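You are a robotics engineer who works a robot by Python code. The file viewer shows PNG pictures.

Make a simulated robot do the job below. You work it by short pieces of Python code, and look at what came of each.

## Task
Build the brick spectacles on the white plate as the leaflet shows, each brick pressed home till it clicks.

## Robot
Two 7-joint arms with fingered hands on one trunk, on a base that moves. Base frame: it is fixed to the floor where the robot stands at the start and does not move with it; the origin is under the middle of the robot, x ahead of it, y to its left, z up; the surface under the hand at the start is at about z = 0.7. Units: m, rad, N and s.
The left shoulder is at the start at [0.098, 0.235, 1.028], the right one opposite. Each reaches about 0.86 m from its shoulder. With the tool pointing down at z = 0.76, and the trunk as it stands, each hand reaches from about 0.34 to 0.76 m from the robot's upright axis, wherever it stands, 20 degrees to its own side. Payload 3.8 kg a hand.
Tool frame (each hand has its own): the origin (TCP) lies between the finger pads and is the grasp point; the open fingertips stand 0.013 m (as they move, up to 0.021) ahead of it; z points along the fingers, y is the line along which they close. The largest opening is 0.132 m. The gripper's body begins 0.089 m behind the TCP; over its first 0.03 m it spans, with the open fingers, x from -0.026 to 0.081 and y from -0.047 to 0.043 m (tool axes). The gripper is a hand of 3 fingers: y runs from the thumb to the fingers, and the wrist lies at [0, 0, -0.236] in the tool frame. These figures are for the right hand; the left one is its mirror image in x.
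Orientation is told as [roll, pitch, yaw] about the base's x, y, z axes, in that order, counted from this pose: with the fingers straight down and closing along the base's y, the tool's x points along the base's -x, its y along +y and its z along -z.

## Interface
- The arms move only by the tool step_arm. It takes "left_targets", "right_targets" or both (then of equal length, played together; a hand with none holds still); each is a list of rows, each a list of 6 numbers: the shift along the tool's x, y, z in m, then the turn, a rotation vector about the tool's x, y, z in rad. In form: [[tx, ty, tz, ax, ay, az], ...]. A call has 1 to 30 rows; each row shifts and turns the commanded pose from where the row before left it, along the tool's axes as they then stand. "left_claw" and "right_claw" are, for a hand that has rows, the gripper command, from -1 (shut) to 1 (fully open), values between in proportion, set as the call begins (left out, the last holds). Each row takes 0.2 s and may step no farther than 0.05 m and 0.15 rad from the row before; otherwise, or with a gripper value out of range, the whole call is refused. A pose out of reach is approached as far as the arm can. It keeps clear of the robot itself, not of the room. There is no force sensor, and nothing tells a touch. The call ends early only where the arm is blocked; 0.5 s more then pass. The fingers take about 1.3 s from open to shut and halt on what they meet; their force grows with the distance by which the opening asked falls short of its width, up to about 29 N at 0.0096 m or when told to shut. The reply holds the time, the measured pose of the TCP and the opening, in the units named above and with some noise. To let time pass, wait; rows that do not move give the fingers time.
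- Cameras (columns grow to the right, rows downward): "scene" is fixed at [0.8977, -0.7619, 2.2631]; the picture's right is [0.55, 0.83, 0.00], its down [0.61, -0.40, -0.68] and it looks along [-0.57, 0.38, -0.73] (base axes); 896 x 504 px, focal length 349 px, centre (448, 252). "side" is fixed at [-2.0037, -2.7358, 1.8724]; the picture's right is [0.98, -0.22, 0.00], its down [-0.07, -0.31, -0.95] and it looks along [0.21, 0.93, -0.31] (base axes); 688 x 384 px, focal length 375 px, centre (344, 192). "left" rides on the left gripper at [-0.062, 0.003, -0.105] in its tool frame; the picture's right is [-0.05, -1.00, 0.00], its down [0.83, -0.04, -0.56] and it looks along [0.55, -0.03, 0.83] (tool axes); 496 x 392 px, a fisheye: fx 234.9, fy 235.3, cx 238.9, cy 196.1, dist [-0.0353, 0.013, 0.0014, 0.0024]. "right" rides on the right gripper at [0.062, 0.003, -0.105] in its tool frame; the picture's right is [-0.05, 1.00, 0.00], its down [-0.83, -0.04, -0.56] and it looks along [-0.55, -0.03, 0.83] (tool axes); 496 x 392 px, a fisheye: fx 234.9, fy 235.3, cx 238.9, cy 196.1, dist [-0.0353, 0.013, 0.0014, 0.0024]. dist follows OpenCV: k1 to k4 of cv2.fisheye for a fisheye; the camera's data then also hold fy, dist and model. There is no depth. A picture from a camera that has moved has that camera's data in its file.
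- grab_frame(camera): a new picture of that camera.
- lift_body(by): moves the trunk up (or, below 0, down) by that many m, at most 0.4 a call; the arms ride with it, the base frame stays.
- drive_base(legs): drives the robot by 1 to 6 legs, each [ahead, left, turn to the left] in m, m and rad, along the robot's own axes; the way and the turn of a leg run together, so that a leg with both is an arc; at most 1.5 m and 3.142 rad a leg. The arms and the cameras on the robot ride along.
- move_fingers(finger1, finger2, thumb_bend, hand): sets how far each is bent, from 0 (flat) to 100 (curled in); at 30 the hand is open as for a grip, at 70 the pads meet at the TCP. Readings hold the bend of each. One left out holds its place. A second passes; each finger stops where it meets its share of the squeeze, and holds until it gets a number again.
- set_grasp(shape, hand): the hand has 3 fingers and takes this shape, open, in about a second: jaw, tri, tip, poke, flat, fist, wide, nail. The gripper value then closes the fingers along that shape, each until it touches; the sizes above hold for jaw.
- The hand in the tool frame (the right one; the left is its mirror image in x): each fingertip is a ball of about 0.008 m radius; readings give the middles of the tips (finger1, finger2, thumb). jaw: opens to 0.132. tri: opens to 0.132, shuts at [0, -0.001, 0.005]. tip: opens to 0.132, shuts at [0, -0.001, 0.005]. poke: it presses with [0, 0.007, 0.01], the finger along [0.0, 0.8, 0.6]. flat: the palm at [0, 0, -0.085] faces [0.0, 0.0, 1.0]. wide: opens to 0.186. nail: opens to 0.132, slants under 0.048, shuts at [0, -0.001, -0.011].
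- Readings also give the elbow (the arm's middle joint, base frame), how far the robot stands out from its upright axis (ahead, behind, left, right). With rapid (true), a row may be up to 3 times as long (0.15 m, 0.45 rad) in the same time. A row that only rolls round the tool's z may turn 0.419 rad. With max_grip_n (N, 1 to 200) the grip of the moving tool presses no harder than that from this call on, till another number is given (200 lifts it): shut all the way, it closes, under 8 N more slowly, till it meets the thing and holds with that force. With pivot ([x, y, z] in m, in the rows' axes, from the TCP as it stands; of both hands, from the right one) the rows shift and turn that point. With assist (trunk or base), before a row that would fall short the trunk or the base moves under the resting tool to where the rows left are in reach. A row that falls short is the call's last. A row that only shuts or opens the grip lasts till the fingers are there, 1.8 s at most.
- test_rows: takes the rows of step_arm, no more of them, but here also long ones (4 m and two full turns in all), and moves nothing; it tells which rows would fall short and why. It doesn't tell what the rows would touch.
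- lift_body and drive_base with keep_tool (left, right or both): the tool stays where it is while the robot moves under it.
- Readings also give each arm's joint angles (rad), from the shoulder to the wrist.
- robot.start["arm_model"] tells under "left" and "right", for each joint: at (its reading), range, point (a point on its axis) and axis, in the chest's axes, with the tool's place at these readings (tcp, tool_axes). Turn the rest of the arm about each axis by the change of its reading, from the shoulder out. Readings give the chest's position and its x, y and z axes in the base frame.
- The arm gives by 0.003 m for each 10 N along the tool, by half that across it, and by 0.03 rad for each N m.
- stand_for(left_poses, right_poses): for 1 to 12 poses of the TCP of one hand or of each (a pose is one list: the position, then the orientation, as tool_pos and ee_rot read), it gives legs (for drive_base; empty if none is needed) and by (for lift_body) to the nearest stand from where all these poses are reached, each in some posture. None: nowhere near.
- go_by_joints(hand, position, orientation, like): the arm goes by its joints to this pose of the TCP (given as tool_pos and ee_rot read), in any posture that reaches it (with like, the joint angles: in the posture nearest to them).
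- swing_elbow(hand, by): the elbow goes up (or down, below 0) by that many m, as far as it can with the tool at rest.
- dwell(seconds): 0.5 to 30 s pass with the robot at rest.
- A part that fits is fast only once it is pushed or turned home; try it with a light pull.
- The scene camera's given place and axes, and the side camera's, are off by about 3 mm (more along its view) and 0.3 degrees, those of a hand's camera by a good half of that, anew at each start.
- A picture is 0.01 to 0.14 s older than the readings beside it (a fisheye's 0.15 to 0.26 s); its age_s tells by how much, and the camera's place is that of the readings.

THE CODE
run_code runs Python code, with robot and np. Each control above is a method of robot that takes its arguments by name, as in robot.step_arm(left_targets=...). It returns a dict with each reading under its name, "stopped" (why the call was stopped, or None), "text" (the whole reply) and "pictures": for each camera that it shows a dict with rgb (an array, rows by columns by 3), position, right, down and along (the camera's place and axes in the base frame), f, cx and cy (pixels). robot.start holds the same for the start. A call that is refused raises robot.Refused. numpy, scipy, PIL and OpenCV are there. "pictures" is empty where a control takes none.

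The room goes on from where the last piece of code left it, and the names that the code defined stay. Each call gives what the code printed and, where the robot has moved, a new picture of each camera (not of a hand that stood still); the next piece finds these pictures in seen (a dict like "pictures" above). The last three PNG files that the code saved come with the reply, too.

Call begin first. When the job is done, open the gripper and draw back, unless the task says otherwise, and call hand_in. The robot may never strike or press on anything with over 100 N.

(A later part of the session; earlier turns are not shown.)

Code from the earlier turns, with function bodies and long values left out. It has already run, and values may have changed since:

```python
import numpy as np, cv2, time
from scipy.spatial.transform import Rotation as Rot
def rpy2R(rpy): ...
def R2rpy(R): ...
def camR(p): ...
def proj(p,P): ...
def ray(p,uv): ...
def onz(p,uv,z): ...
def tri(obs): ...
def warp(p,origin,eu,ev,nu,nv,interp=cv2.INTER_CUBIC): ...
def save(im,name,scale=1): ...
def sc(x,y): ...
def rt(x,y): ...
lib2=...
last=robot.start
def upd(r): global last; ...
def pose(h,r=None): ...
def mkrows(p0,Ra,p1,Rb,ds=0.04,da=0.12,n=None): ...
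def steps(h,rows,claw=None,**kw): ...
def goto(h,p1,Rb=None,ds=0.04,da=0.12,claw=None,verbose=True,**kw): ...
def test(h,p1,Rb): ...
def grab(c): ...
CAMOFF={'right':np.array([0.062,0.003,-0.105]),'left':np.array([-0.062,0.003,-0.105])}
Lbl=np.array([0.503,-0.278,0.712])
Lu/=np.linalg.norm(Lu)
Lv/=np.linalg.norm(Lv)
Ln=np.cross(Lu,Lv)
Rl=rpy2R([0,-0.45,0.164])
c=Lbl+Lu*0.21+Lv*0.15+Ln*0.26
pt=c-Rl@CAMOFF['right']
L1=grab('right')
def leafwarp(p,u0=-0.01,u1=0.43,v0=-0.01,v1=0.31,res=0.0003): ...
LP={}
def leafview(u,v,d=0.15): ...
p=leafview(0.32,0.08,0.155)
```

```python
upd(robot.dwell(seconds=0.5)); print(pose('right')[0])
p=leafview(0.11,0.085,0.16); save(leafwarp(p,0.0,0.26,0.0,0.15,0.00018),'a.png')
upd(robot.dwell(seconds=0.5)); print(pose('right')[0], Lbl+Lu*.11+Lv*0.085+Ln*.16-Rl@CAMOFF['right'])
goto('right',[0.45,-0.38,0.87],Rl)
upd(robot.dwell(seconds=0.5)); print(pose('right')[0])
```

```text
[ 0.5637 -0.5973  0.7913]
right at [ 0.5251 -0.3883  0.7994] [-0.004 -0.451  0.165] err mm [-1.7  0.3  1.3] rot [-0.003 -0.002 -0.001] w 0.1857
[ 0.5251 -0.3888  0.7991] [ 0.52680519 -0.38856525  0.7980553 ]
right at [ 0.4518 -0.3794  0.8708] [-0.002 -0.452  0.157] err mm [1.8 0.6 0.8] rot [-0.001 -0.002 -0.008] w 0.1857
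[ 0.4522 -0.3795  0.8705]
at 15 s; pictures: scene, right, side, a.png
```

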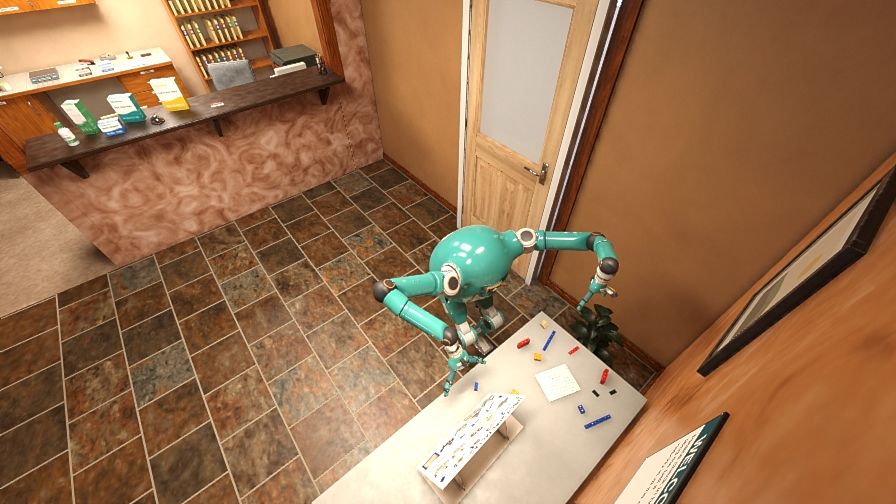

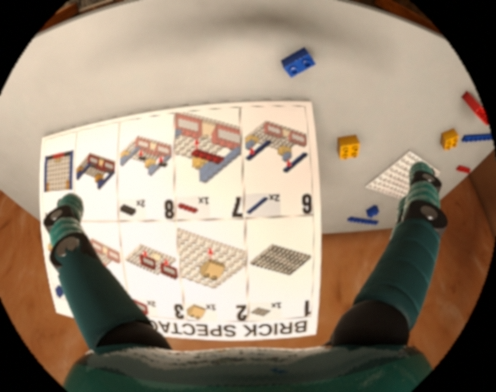

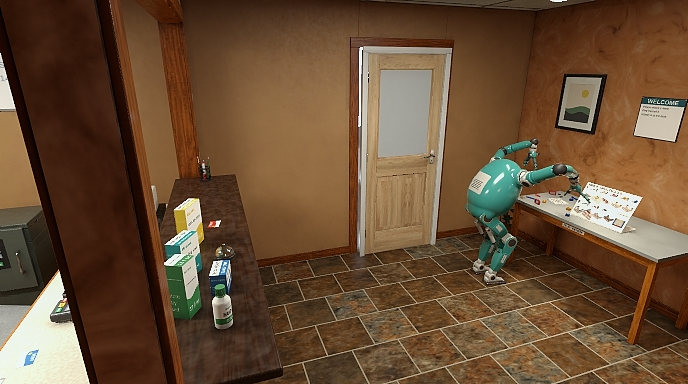

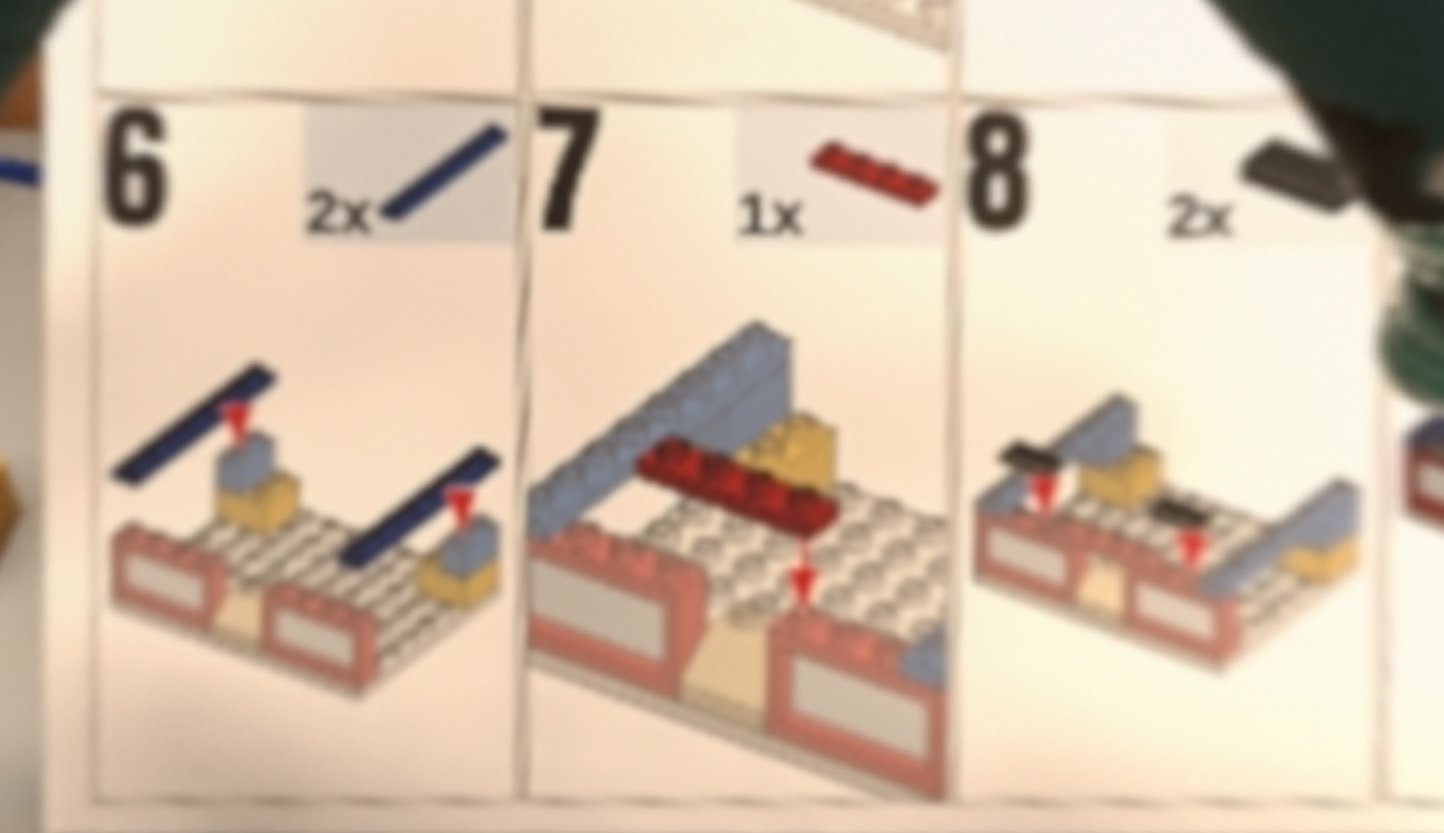

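```python
ims=[]
for sh in ['tri','tip','nail','jaw']:
    r=upd(robot.set_grasp(shape=sh,hand='left')); print(sh,r['left_width'],r['left_fingertips'],r['left_bend'])
    row=[]
    for c in [-0.3,-0.55,-0.75,-1]:
        r=steps('left',[[0]*6],claw=c); upd(robot.dwell(seconds=0.5)); r=last
        print('  ',c,r['left_width'],r['left_fingertips'],r['left_bend'])
        if c in(-0.55,-1): row.append(grab('left')['rgb'][100:392,100:400])
    ims.append(np.vstack(row))
save(np.hstack(ims),'a.png',1.3)
```

```text
tri 0.1318 [[-0.0114, 0.0742, 0.0057], [0.0116, 0.0743, 0.0052], [-0.0002, -0.0749, 0.004]] [30.0, 30.0, 30.0]
   -0.3 0.0453 [[-0.0114, 0.0313, 0.0053], [0.0119, 0.0316, 0.0053], [0.0006, -0.0324, 0.0037]] [56.0, 56.0, 56.0]
   -0.55 0.0289 [[-0.0124, 0.0232, 0.006], [0.0115, 0.0232, 0.0064], [0.0005, -0.0237, 0.0043]] [61.0, 61.0, 61.0]
   -0.75 0.017 [[-0.0113, 0.0168, 0.0061], [0.0123, 0.0169, 0.0067], [0.0001, -0.018, 0.0035]] [65.0, 65.0, 64.0]
   -1 0.0 [[-0.0117, -0.0005, 0.0031], [0.0121, 0.0007, 0.003], [0.0, -0.0001, 0.0008]] [74.0, 74.0, 74.0]
tip 0.131 [[-0.0115, 0.0652, 0.008], [0.0116, 0.0649, 0.0081], [-0.0006, -0.0714, 0.0066]] [35.0, 35.0, 32.0]
   -0.3 0.0458 [[-0.0119, 0.0311, 0.0046], [0.0123, 0.0308, 0.0047], [-0.0002, -0.0321, 0.0037]] [56.0, 56.0, 56.0]
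   -0.55 0.0298 [[-0.0116, 0.0228, 0.0051], [0.0124, 0.0232, 0.0056], [0.0, -0.0238, 0.004]] [61.0, 61.0, 61.0]
   -0.75 0.0168 [[-0.0116, 0.0166, 0.0044], [0.0123, 0.0154, 0.005], [0.0002, -0.0172, 0.0043]] [65.0, 65.0, 65.0]
   -1 0.0 [[-0.0113, -0.0002, 0.0026], [0.0118, -0.0005, 0.0033], [-0.0004, -0.0007, 0.0011]] [74.0, 74.0, 72.0]
nail 0.1246 [[-0.0122, 0.0687, 0.0071], [0.0113, 0.0686, 0.0071], [0.0004, -0.0706, 0.0061]] [33.0, 33.0, 33.0]
   -0.3 0.048 [[-0.0116, 0.03, -0.0114], [0.0123, 0.0309, -0.0108], [-0.0004, -0.0334, -0.0124]] [60.0, 60.0, 42.0]
   -0.55 0.029 [[-0.0113, 0.0231, -0.0101], [0.0123, 0.0234, -0.0102], [-0.0006, -0.0243, -0.0125]] [66.0, 66.0, 50.0]
   -0.75 0.0156 [[-0.012, 0.0164, -0.0107], [0.0113, 0.0161, -0.0106], [-0.0002, -0.0168, -0.0125]] [71.0, 71.0, 55.0]
   -1 0.0 [[-0.0119, 0.0014, -0.0121], [0.012, 0.0007, -0.0129], [-0.0012, -0.0029, -0.0151]] [78.0, 78.0, 89.0]
jaw 0.1227 [[-0.0115, 0.0651, 0.0084], [0.0117, 0.0647, 0.008], [0.0001, -0.0699, 0.0062]] [35.0, 35.0, 33.0]
   -0.3 0.0459 [[-0.0119, 0.0301, 0.0047], [0.012, 0.0306, 0.0054], [0.0006, -0.0329, 0.0048]] [56.0, 56.0, 56.0]
   -0.55 0.0293 [[-0.0119, 0.0238, 0.0049], [0.0119, 0.023, 0.0053], [-0.0006, -0.0244, 0.0042]] [61.0, 61.0, 61.0]
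   -0.75 0.0163 [[-0.0116, 0.0153, 0.0049], [0.0127, 0.0161, 0.0048], [0.0003, -0.0167, 0.0039]] [65.0, 65.0, 65.0]
   -1 0.0002 [[-0.0117, 0.0, 0.0027], [0.0123, 0.0004, 0.0036], [0.0006, -0.0022, 0.0021]] [73.0, 73.0, 72.0]
at 51 s; pictures: scene, left, side, a.png
```

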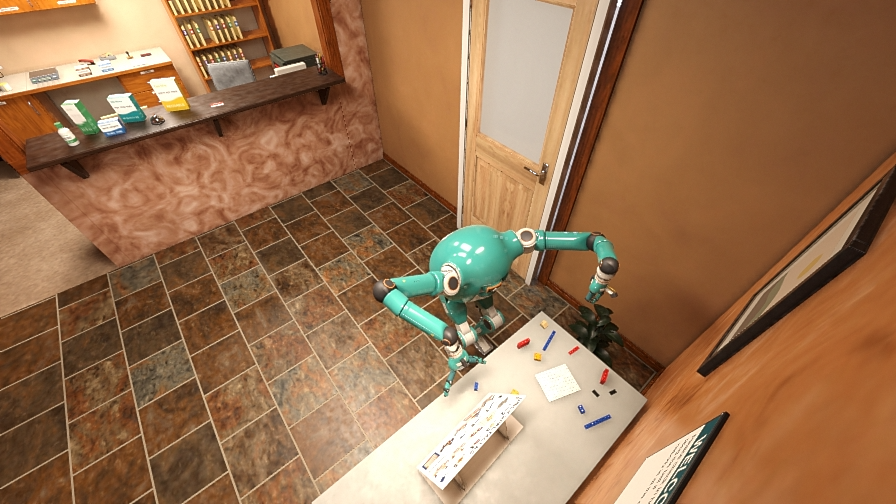

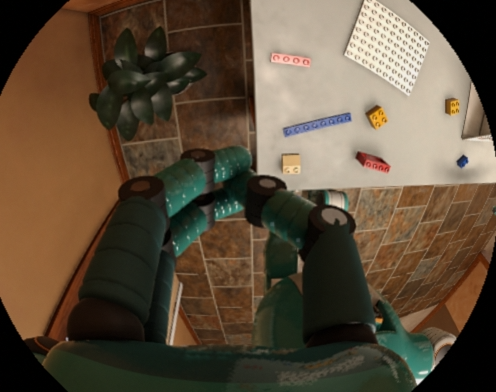

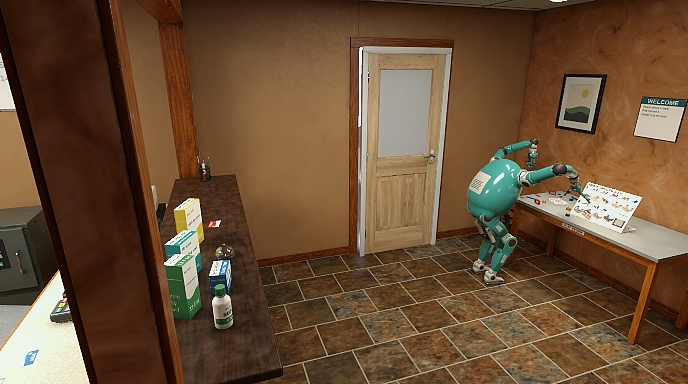

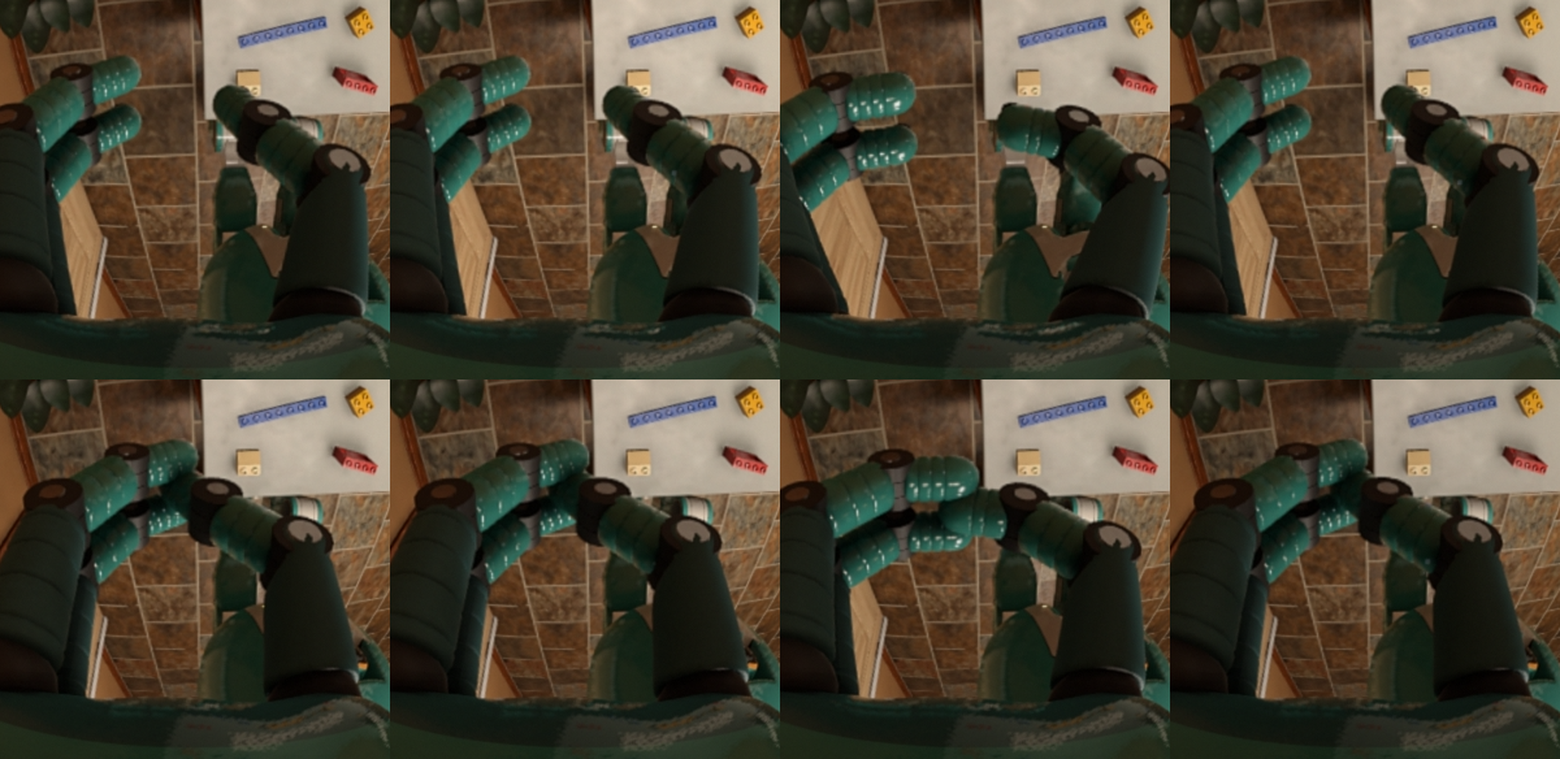

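```python
lib3 = r'''
def shot(c,n=3,wait=0.5):
    if wait: upd(robot.dwell(seconds=wait))
    rs=[robot.grab_frame(camera=c) for i in range(n)]
    ps=[r['pictures'][c] for r in rs]
    p=dict(ps[-1]); p['rgb']=np.mean([q['rgb'] for q in ps],0).round().astype(np.uint8)
    for k in ['position','right','down','along']: p[k]=np.mean([q[k] for q in ps],0)
    p['cam']=c
    if c in('left','right') and c+'_tool_pos' in rs[0]:
        p['tp']=np.mean([r[c+'_tool_pos'] for r in rs],0)
        p['tR']=Rot.from_matrix([rpy2R(r[c+'_ee_rot']) for r in rs]).mean().as_matrix()
    return p
'''
open('lib3.py','w').write(lib3); exec(lib3)
upd(robot.set_grasp(shape='wide',hand='left'))
goto('left',[0.62,0.05,0.86],rpy2R([0,0,-0.2]))
r=robot.grab_frame(camera='left'); print(r['text'],r.keys())
CAL=[]
p=shot('left'); CAL.append(p); save(p['rgb'],'a.png',2.5)
print(last['left_joint angles'])
```

```text
left at [0.6197 0.0525 0.8594] [ 0.003  0.002 -0.197] err mm [-0.3  2.5 -0.6] rot [0.003 0.001 0.003] w 0.1858
taken dict_keys(['stopped', 'text', 'taken', 'pictures'])
[2.105, 0.663, -1.237, 1.121, -1.543, 1.679, -0.841]
at 57 s; pictures: scene, left, side, a.png
```

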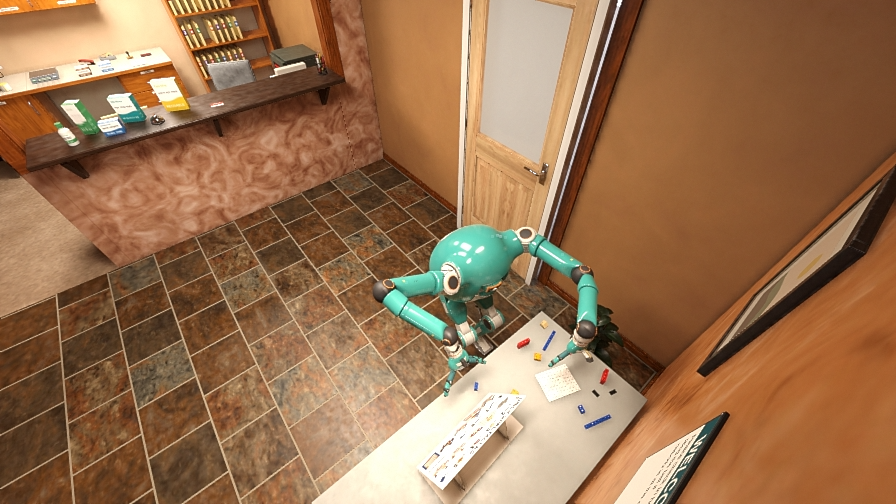

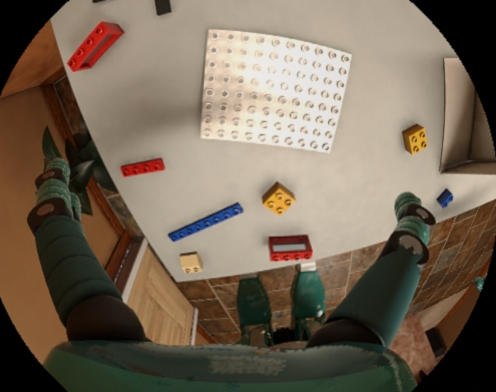

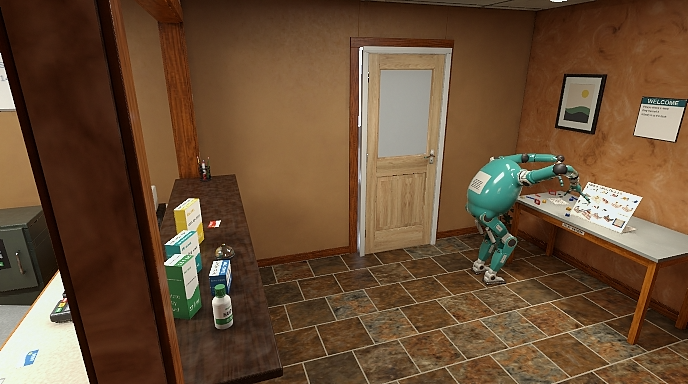

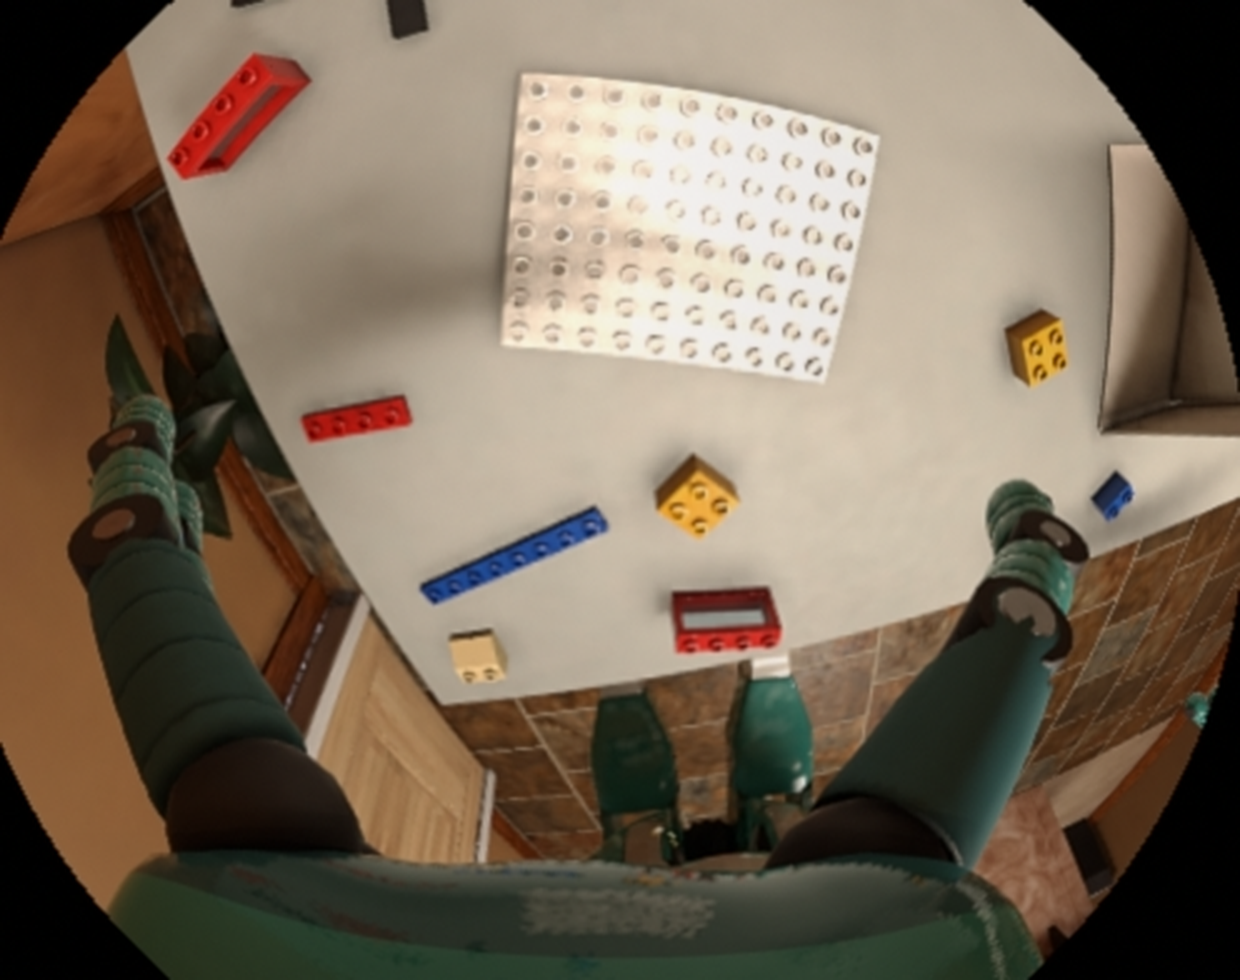

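```python
upd(robot.set_grasp(shape='jaw',hand='left'))
ims=[]
for pos,rpy in [([0.64,0.01,0.78],[0,0,-0.2]),([0.63,0.03,0.78],[0,0,0.6]),([0.62,0.03,0.78],[0,0,1.37]),([0.62,0.0,0.78],[0,0,-1.0]),([0.62,-0.0,0.78],[0,0,-1.77])]:
    r=goto('left',pos,rpy2R(rpy)); print(r['left_joint angles'])
    p=shot('left'); CAL.append(p); ims.append(p['rgb'])
save(np.vstack([np.hstack(ims[1:3]),np.hstack(ims[3:5])]),'b.png',1.5)
save(ims[0],'a.png',3)
```

```text
left at [0.6412 0.0052 0.7802] [ 0.001  0.002 -0.206] err mm [ 1.2 -4.8  0.2] rot [ 0.001  0.002 -0.006] w 0.1316
[2.042, 0.447, -1.29, 0.843, -1.607, 1.557, -0.942]
left at [0.6285 0.0327 0.7802] [-0.002 -0.003  0.606] err mm [-1.5  2.7  0.2] rot [ 0.    -0.004  0.006] w 0.1316
[2.005, 0.569, -1.279, 1.037, -1.616, 1.557, -0.061]
left at [0.6208 0.0304 0.7811] [0.002 0.002 1.371] err mm [0.8 0.4 1.1] rot [-0.002  0.002  0.001] w 0.1316
[2.028, 0.59, -1.311, 1.082, -1.58, 1.548, 0.733]
left at [ 6.212e-01 -3.000e-04  7.781e-01] [-1.000e-03  2.000e-03 -1.003e+00] err mm [ 1.2 -0.3 -1.9] rot [ 0.001  0.002 -0.003] w 0.1316
[2.049, 0.497, -1.319, 0.993, -1.583, 1.545, -1.634]
left at [ 0.619  -0.0009  0.7809] [ 1.000e-03  2.000e-03 -1.775e+00] err mm [-1.  -0.9  0.9] rot [ 0.002 -0.001 -0.005] w 0.1316
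[2.051, 0.506, -1.319, 1.014, -1.583, 1.545, -2.393]
at 71 s; pictures: scene, left, side, b.png, a.png
```

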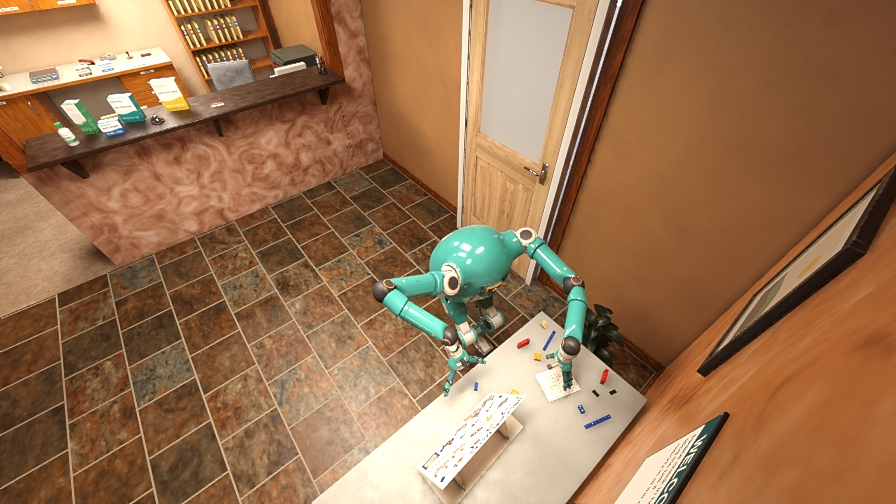

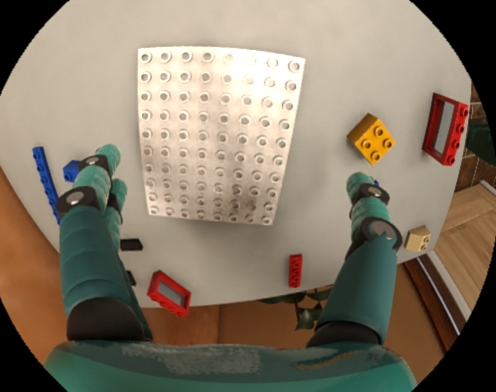

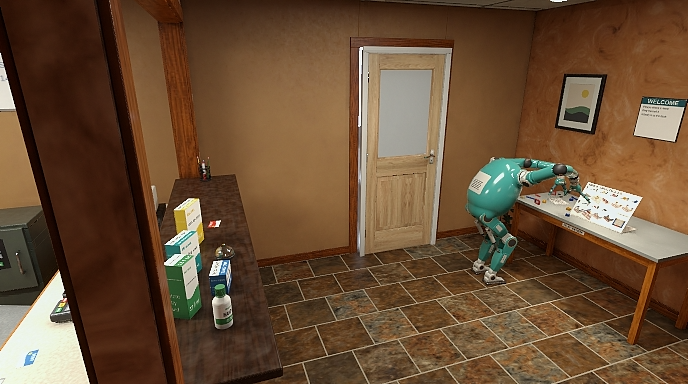

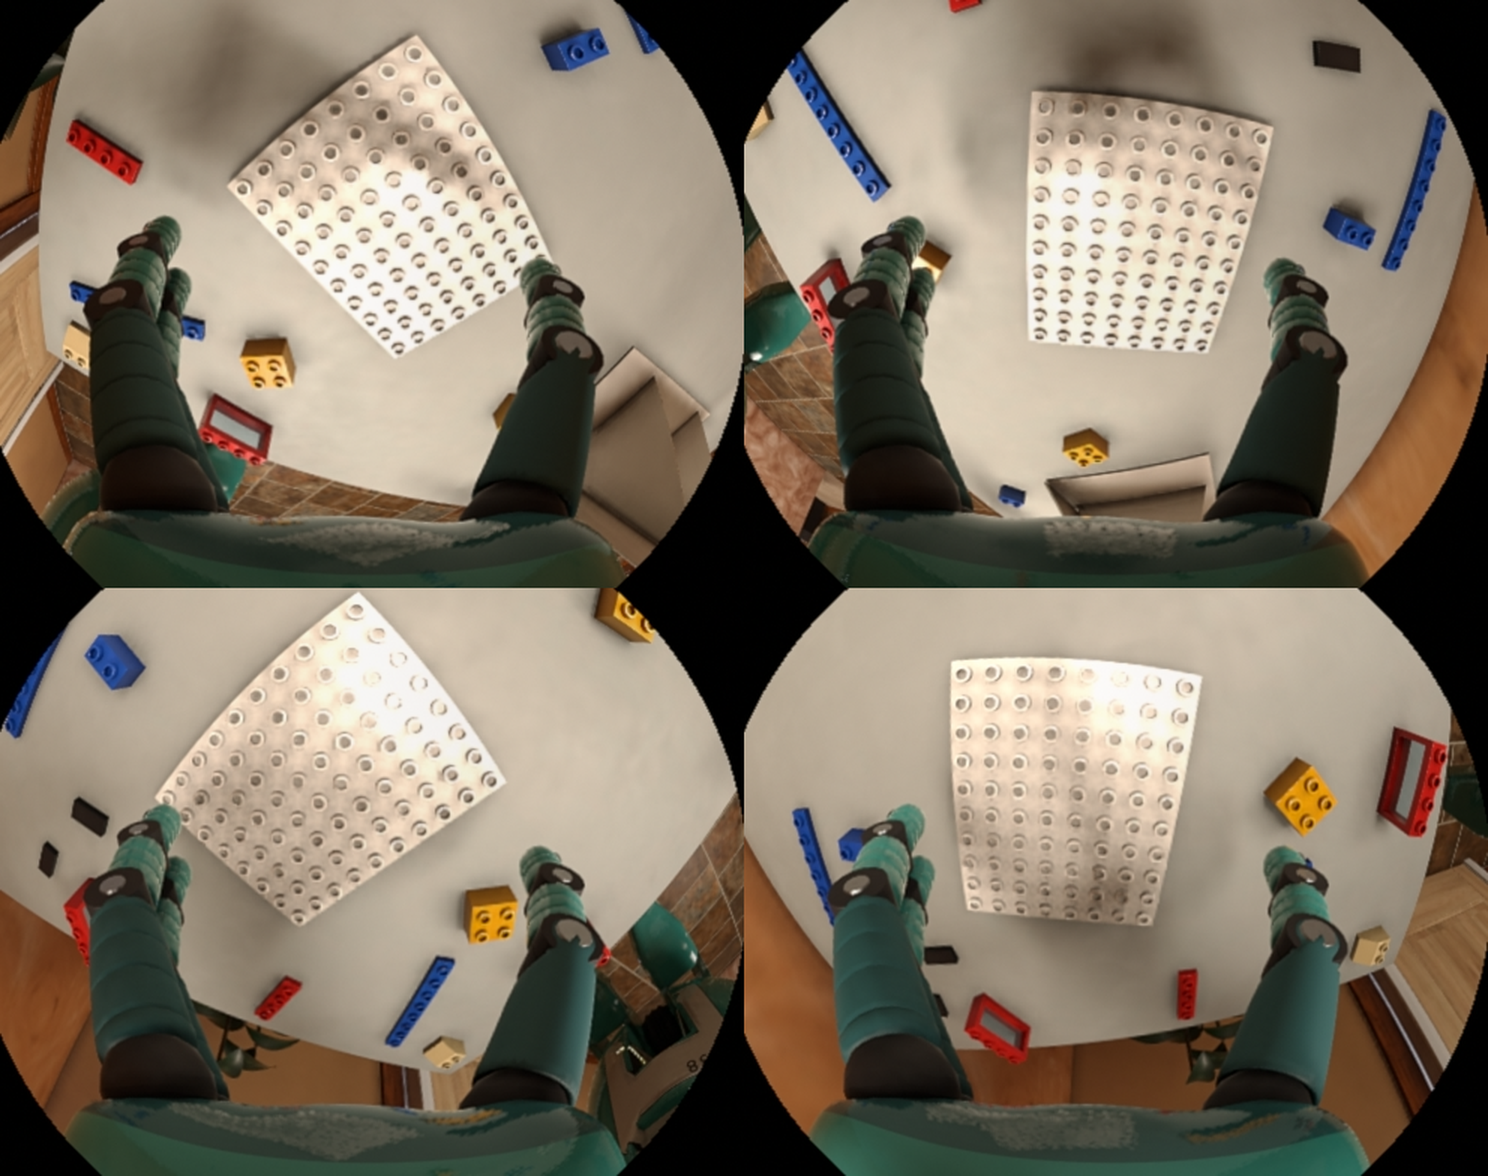

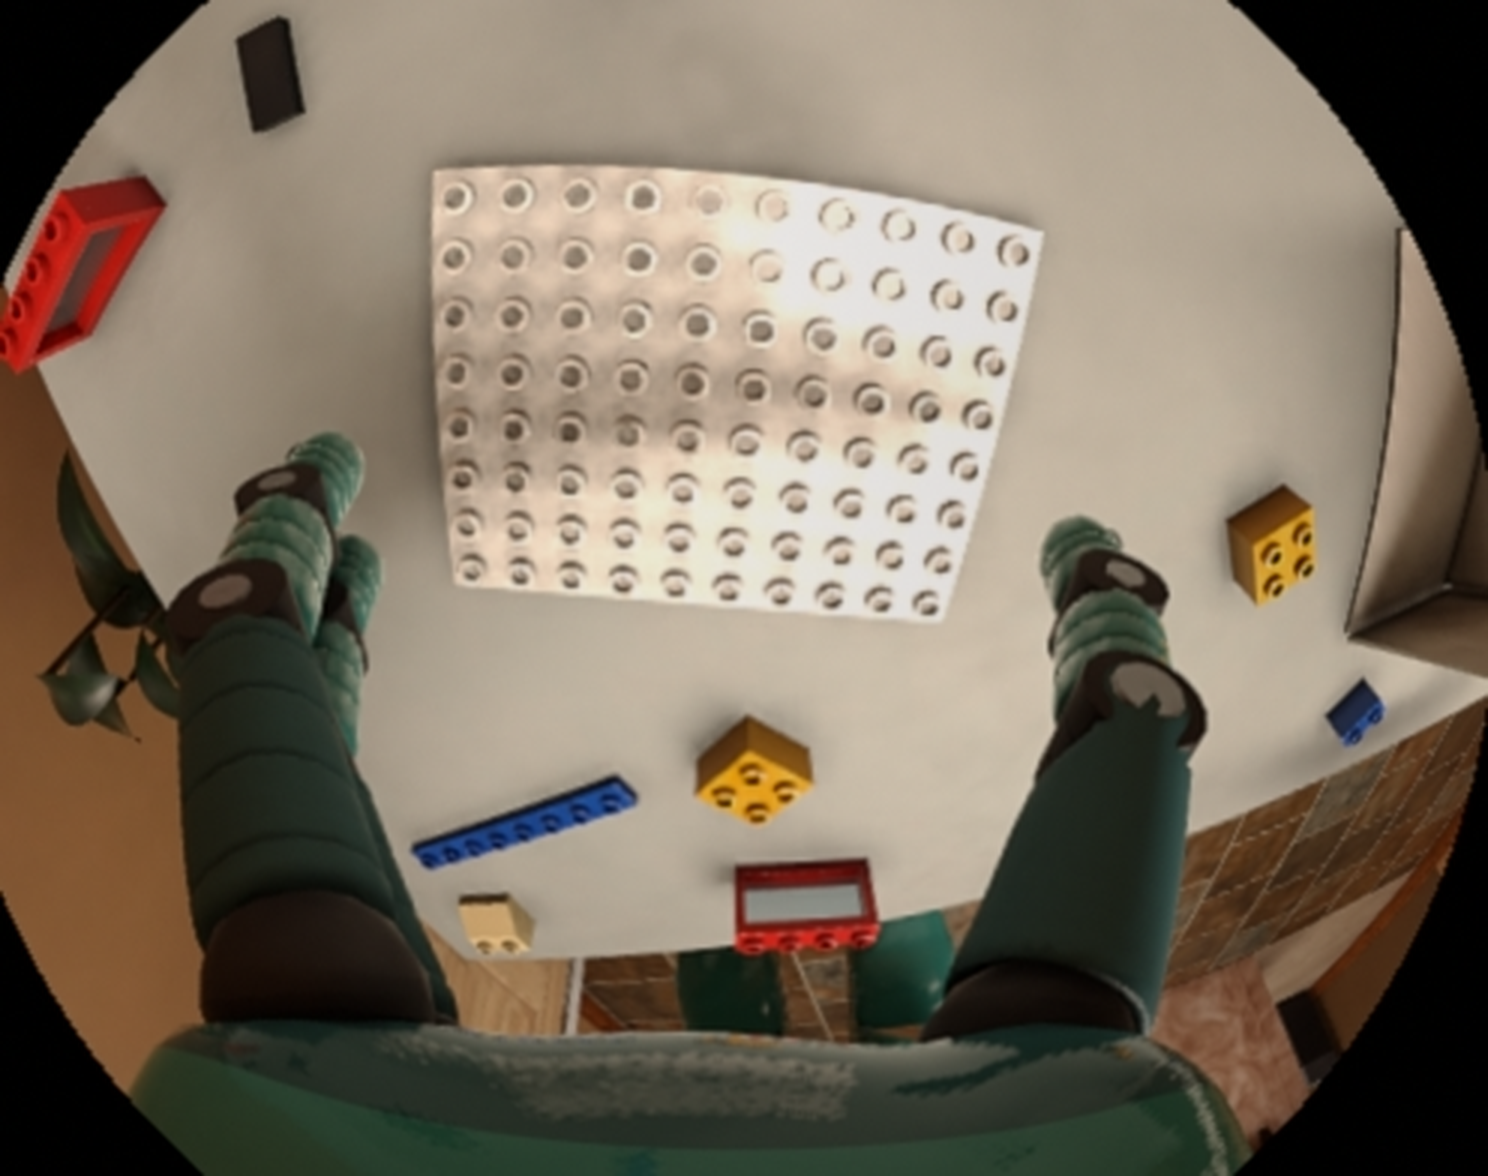

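```python
lib4 = r'''
from scipy.optimize import least_squares
from scipy.ndimage import map_coordinates, gaussian_filter
MOUNT={'left':np.zeros(6),'right':np.zeros(6)}   # correction in camera axes: shift, rotvec
def cor(p,m=None,e=None):
    if p.get('cam') not in MOUNT: return p
    if m is None: m=MOUNT[p['cam']]
    R=camR(p); q=dict(p)
    pos=p['position']+R@m[:3]; R=R@Rot.from_rotvec(m[3:6]).as_matrix()
    if e is not None: pos=pos+e[:3]; R=Rot.from_rotvec(e[3:6]).as_matrix()@R
    q['position']=pos; q['right'],q['down'],q['along']=R.T; q['cam']='done'
    return q
def Rz(a): return Rot.from_rotvec([0,0,a]).as_matrix()
def edge_search(p,P,T,k=4,minm=6,sign=0):
    """P 3d points, T 3d tangents -> uv found, normals, strength"""
    uv=proj(p,P); t=proj(p,P+T*1e-4)-uv; t/=np.linalg.norm(t,axis=1)[:,None]+1e-12
    n=np.c_[-t[:,1],t[:,0]]
    s=np.arange(-k-1,k+1.01,0.25)
    img=p['rgb'].astype(float)
    prof=0
    for o in(-1,0,1):
        xy=uv[:,None,:]+n[:,None,:]*s[None,:,None]+t[:,None,:]*o*0.8
        prof=prof+np.stack([map_coordinates(img[:,:,c],[xy[:,:,1],xy[:,:,0]],order=1,mode='nearest') for c in range(3)],-1)/3
    g=(prof[:,6:]-prof[:,:-6])/1.5; sg=s[3:-3]
    mag=np.linalg.norm(g,axis=2)/np.sqrt(3)
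    w=mag*np.exp(-0.5*(sg/(k*1.2))**2)
    i=np.argmax(w,1); off=np.zeros(len(P)); st=np.zeros(len(P))
    for j in range(len(P)):
        a=i[j]
        while 0<a<len(sg)-1 and max(mag[j,a-1],mag[j,a+1])>mag[j,a]: a+= 1 if mag[j,a+1]>mag[j,a-1] else -1
        if a<2 or a>len(sg)-3: continue
        lo,hi=max(0,a-4),min(len(sg),a+5); ww=np.clip(mag[j,lo:hi]-0.6*mag[j,a],0,None)
        if ww.sum()<=0: continue
        off[j]=(ww*sg[lo:hi]).sum()/ww.sum(); st[j]=mag[j,a]
    H,W=img.shape[:2]
    ok=(st>minm)&(uv[:,0]>3)&(uv[:,0]<W-4)&(uv[:,1]>3)&(uv[:,1]<H-4)
    if 'dist' in p: ok&=np.hypot(uv[:,0]-p['cx'],uv[:,1]-p['cy'])<250
    return uv+n*off[:,None],n,st,ok
def handmask(p,grow=3):
    im=gaussian_filter(p['rgb'].astype(float),(0.7,0.7,0)); r,g,b=im[:,:,0],im[:,:,1],im[:,:,2]
    m=((g>r*1.08+2)&(g>b*0.92)).astype(np.uint8)
    m=cv2.morphologyEx(m,cv2.MORPH_OPEN,np.ones((3,3),np.uint8))
    return cv2.dilate(m,cv2.getStructuringElement(cv2.MORPH_ELLIPSE,(2*grow+1,2*grow+1)))>0
def inmask(m,uv):
    x=np.clip(uv[:,0].round().astype(int),0,m.shape[1]-1); y=np.clip(uv[:,1].round().astype(int),0,m.shape[0]-1); return m[y,x]
def plate_edges(L=0.16,W=0.128,n=30):
    P=[];T=[];N=[]
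    for s in np.linspace(-0.47,0.47,n):
        for sg in(-1,1):
            P.append([sg*W/2,s*L,0]);T.append([0,1,0]);N.append([sg,0,0])
            P.append([s*W,sg*L/2,0]);T.append([1,0,0]);N.append([0,sg,0])
    return np.array(P),np.array(T,float),np.array(N,float)
'''
open('lib4.py','w').write(lib4); exec(lib4)
# initial from corners
cs=[(433,170),(1043,232),(943,621),(454,585)]; cs0=[(521,73),(879,135),(825,381),(501,344)]
C=[tri([(CAL[1],np.array(a)/3-0.33),(CAL[0],np.array(b)/2.5-0.3)])[0] for a,b in zip(cs,cs0)]
C=np.array(C); print(C.round(4))
PL=np.r_[C.mean(0),np.arctan2(*(C[0]+C[1]-C[2]-C[3])[[1,0]])]; print(PL)
PE,TE,NE=plate_edges()
def fitcal(views,PL,m0,its=((8,),(4,),(2.5,),(2,)),sig=(0.0003,0.001)):
    nv=len(views); x=np.r_[PL,m0,0,np.zeros(6*nv)]
    for (k,) in its:
        obs=[]
        for i,p in enumerate(views):
            q=cor(p,x[4:10],x[11+6*i:17+6*i]); R=Rz(x[3]); P=(PE+NE*x[10])@R.T+x[:3]
            uv,n,st,ok=edge_search(q,P,TE@R.T,k,4)
            ok&=~inmask(handmask(p,6),uv)
            ok&=np.einsum('ij,ij->i',q['position']-P,NE@R.T)<0.002
            obs.append((uv[ok],n[ok],ok))
        def res(x):
            out=[]; R=Rz(x[3]); P=(PE+NE*x[10])@R.T+x[:3]
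            for i,p in enumerate(views):
                e=x[11+6*i:17+6*i]; q=cor(p,x[4:10],e); uv,n,ok=obs[i]
                out.append(np.einsum('ij,ij->i',proj(q,P[ok])-uv,n)/0.5)
                out.append(e[:3]/sig[0]); out.append(e[3:]/sig[1])
            out.append(x[4:7]/0.002); out.append(x[7:10]/0.004); out.append([x[10]/0.0003])
            return np.concatenate(out)
        s=least_squares(res,x,loss='soft_l1',x_scale=1e-3); x=s.x
        print(k,'rms',np.sqrt(np.mean(s.fun**2)).round(3),'PL',x[:4].round(4),'m',(x[4:10]*1000).round(2),'grow',(x[10]*1000).round(2),[len(o[0]) for o in obs])
    print((x[11:].reshape(-1,6)*1000).round(2))
    return x
x=fitcal(CAL,PL,np.zeros(6))
```

```text
[[ 0.7212  0.0689  0.7032]
 [ 0.6819 -0.0842  0.7099]
 [ 0.5599 -0.0548  0.7073]
 [ 0.5981  0.0995  0.7066]]
[ 0.64026978  0.00735206  0.70676808 -0.24000273]
8 rms 3.349 PL [ 0.6399  0.0046  0.7058 -0.2465] m [ 1.13 -1.2  -0.68 -5.31  5.39  0.32] grow -0.44 [119, 119, 112, 120, 113, 119]
4 rms 1.879 PL [ 0.6398  0.0047  0.7057 -0.2473] m [ 1.34 -0.68 -0.37 -2.51  4.44  0.07] grow -0.41 [120, 120, 113, 86, 113, 116]
2.5 rms 1.059 PL [ 0.6398  0.0047  0.7055 -0.2479] m [ 1.38 -0.79 -0.42 -2.32  4.32 -0.03] grow -0.27 [117, 112, 105, 87, 108, 120]
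2 rms 0.681 PL [ 0.6399  0.0046  0.7054 -0.2481] m [ 1.34 -0.65 -0.35 -0.96  4.52  0.28] grow -0.21 [113, 106, 111, 90, 108, 120]
[[ 0.16  0.07  0.02  0.43 -0.42 -0.6 ]
 [ 0.12  0.28 -0.33  0.94 -0.21  0.38]
 [ 0.13  0.04  0.39 -0.51 -0.04  0.7 ]
 [-0.04 -0.35  0.05 -0.6  -0.09  0.34]
 [-0.69 -0.02  0.24  0.05  0.92 -0.42]
 [-0.06 -0.06 -0.72 -0.86  0.37 -0.27]]
at 71 s; pictures: none, as the robot has not moved
```

```python
x=fitcal(CAL,x[:4],x[4:10],its=((3,),(2,),(2,)))
PL=x[:4].copy(); MOUNT['left']=x[4:10].copy()
def pw(r,c,z=0.,PLx=None):
    P=PL if PLx is None else PLx
    return P[:3]+Rz(P[3])@np.array([(r-3.5)*0.016,-(c-4.5)*0.016,z])
def topdown(p,centre,yaw,hw,hh,res):
    R=Rz(yaw); eu=-R[:,1]*res; ev=-R[:,0]*res
    nu=int(2*hw/res); nv=int(2*hh/res)
    return warp(p,np.asarray(centre)-eu*nu/2-ev*nv/2,eu,ev,nu,nv)
ims=[]
for i in (1,2,3,5):
    q=cor(CAL[i]); res=0.00025
    im=topdown(q,PL[:3]+[0,0,0.004],PL[3],0.09,0.072,res).copy()
    for r in range(8):
        for c in range(10):
            cv2.circle(im,(int(round((360+(c-4.5)*0.016/res)*16)),int(round((288+(r-3.5)*0.016/res)*16))),24,(255,0,0),-1,cv2.LINE_AA,4)
    ims.append(im)
save(np.vstack([np.hstack(ims[:2]),np.hstack(ims[2:])]),'a.png')
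```

```text
3 rms 1.221 PL [ 0.6399  0.0046  0.7052 -0.2478] m [ 1.33 -0.8  -0.43 -1.88  4.66 -0.04] grow -0.2 [120, 120, 105, 85, 111, 120]
2 rms 0.676 PL [ 0.6399  0.0046  0.7054 -0.2481] m [ 1.3  -0.64 -0.34 -0.94  4.68  0.38] grow -0.23 [112, 105, 110, 89, 108, 120]
2 rms 0.639 PL [ 0.6399  0.0046  0.7054 -0.2482] m [ 1.36 -0.63 -0.33 -0.76  4.44  0.34] grow -0.21 [114, 107, 111, 89, 109, 120]
[[ 0.14  0.07  0.    0.46 -0.44 -0.72]
 [ 0.12  0.27 -0.33  0.96 -0.24  0.41]
 [ 0.12  0.03  0.41 -0.55 -0.03  0.7 ]
 [-0.03 -0.31  0.06 -0.6  -0.13  0.36]
 [-0.68 -0.02  0.25  0.04  0.93 -0.38]
 [-0.05 -0.07 -0.71 -0.83  0.34 -0.27]]
at 71 s; pictures: a.png
```

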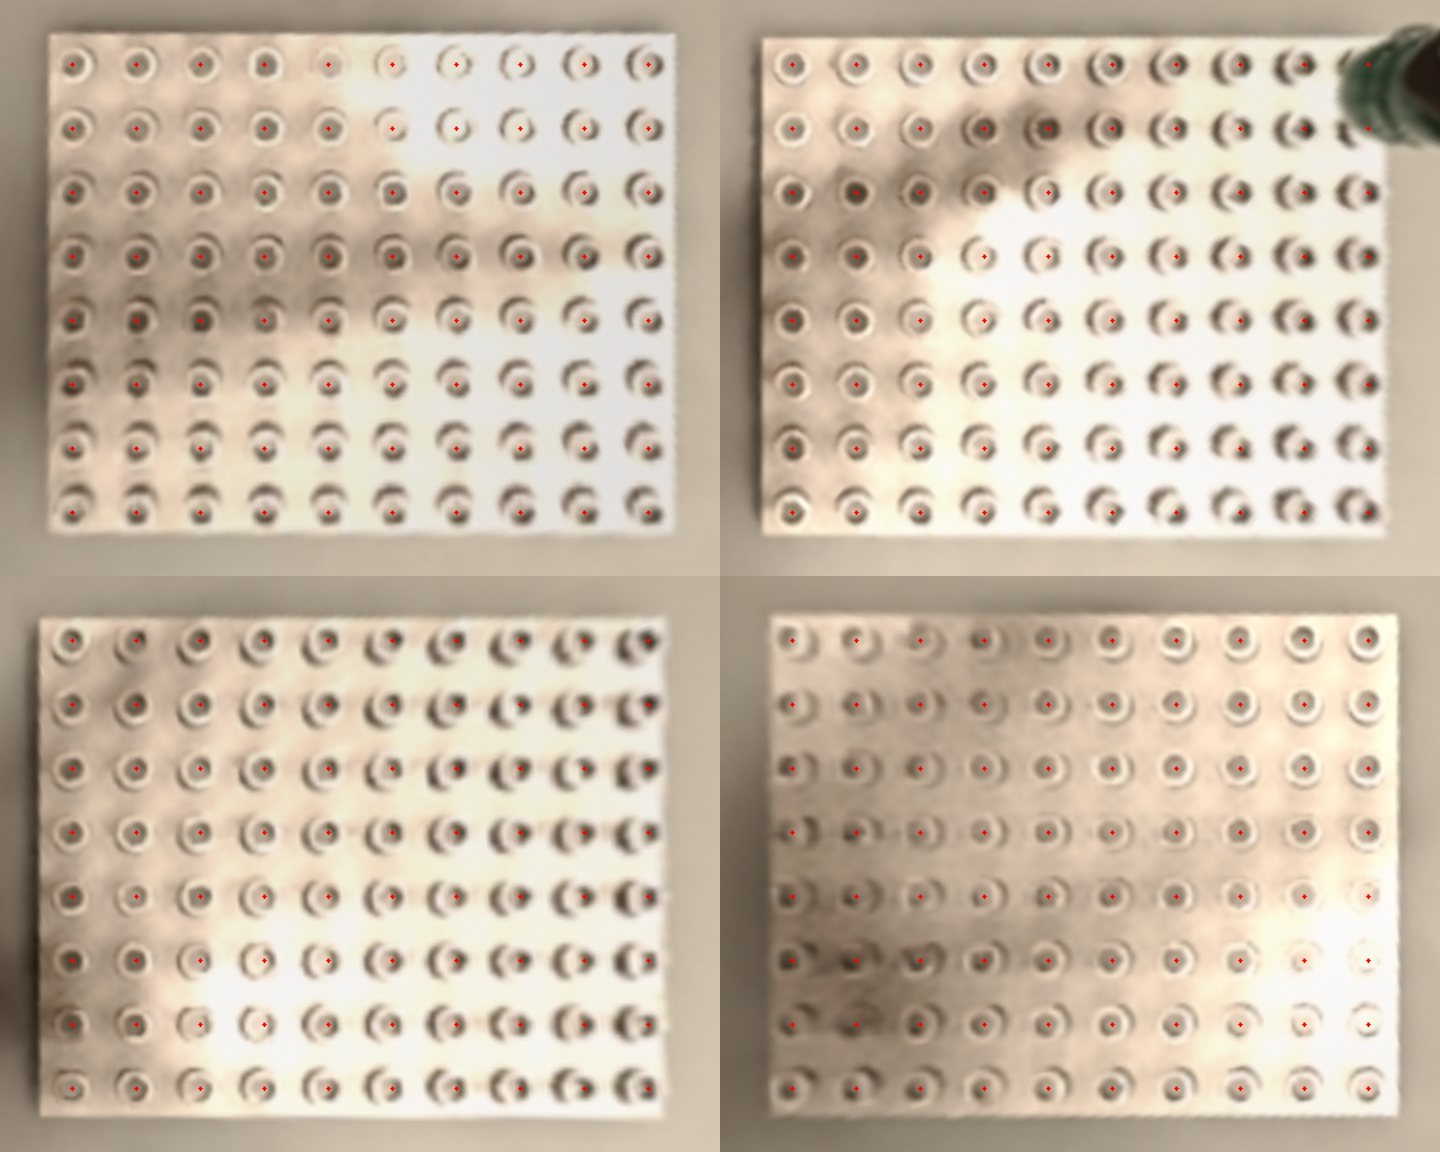

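```python
ims=[]
for pos,rpy in [([0.62,0.0,0.745],[0,0,-1.77]),([0.63,0.01,0.745],[0,0,-0.25]),([0.58,0.06,0.80],[0,0,-0.25]),([0.49,0.07,0.79],[0,0,-0.25]),([0.40,0.15,0.78],[0,0,0.0]),([0.40,0.15,0.78],[0,0,1.2])]:
    r=goto('left',pos,rpy2R(rpy)); print(r['left_joint angles'])
    p=shot('left'); CAL.append(p); ims.append(p['rgb'])
save(np.vstack([np.hstack(ims[0:2]),np.hstack(ims[2:4])]),'a.png',1.5)
save(np.hstack(ims[4:6]),'b.png',1.6)
```

```text
left at [0.6207 0.0011 0.7445] [-1.000e-03  1.000e-03 -1.771e+00] err mm [ 0.7  1.1 -0.5] rot [ 0.001  0.001 -0.001] w 0.1316
[2.0, 0.485, -1.34, 0.991, -1.609, 1.491, -2.402]
left at [0.628  0.0105 0.7438] [-0.002 -0.002 -0.247] err mm [-2.   0.5 -1.2] rot [-0.002 -0.001  0.003] w 0.1316
[1.993, 0.485, -1.323, 0.948, -1.618, 1.497, -0.923]
left at [0.5811 0.0612 0.8003] [-0.002 -0.004 -0.249] err mm [1.1 1.2 0.3] rot [-0.003 -0.003  0.001] w 0.1316
[2.004, 0.766, -1.274, 1.396, -1.567, 1.581, -0.747]
left at [0.4898 0.0679 0.7926] [-0.003 -0.003 -0.247] err mm [-0.2 -2.1  2.6] rot [-0.004 -0.002  0.003] w 0.1316
[1.944, 0.899, -1.26, 1.829, -1.578, 1.566, -0.457]
left at [0.3988 0.1522 0.7784] [ 0.005 -0.002 -0.005] err mm [-1.2  2.2 -1.6] rot [ 0.005 -0.002 -0.005] w 0.1316
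[1.843, 1.215, -1.251, 2.283, -1.588, 1.508, -0.08]
left at [0.4004 0.1486 0.7791] [0.002 0.004 1.205] err mm [ 0.4 -1.4 -0.9] rot [-0.003  0.003  0.005] w 0.1316
[1.845, 1.213, -1.251, 2.267, -1.578, 1.499, 1.112]
at 83 s; pictures: scene, left, side, a.png, b.png
```

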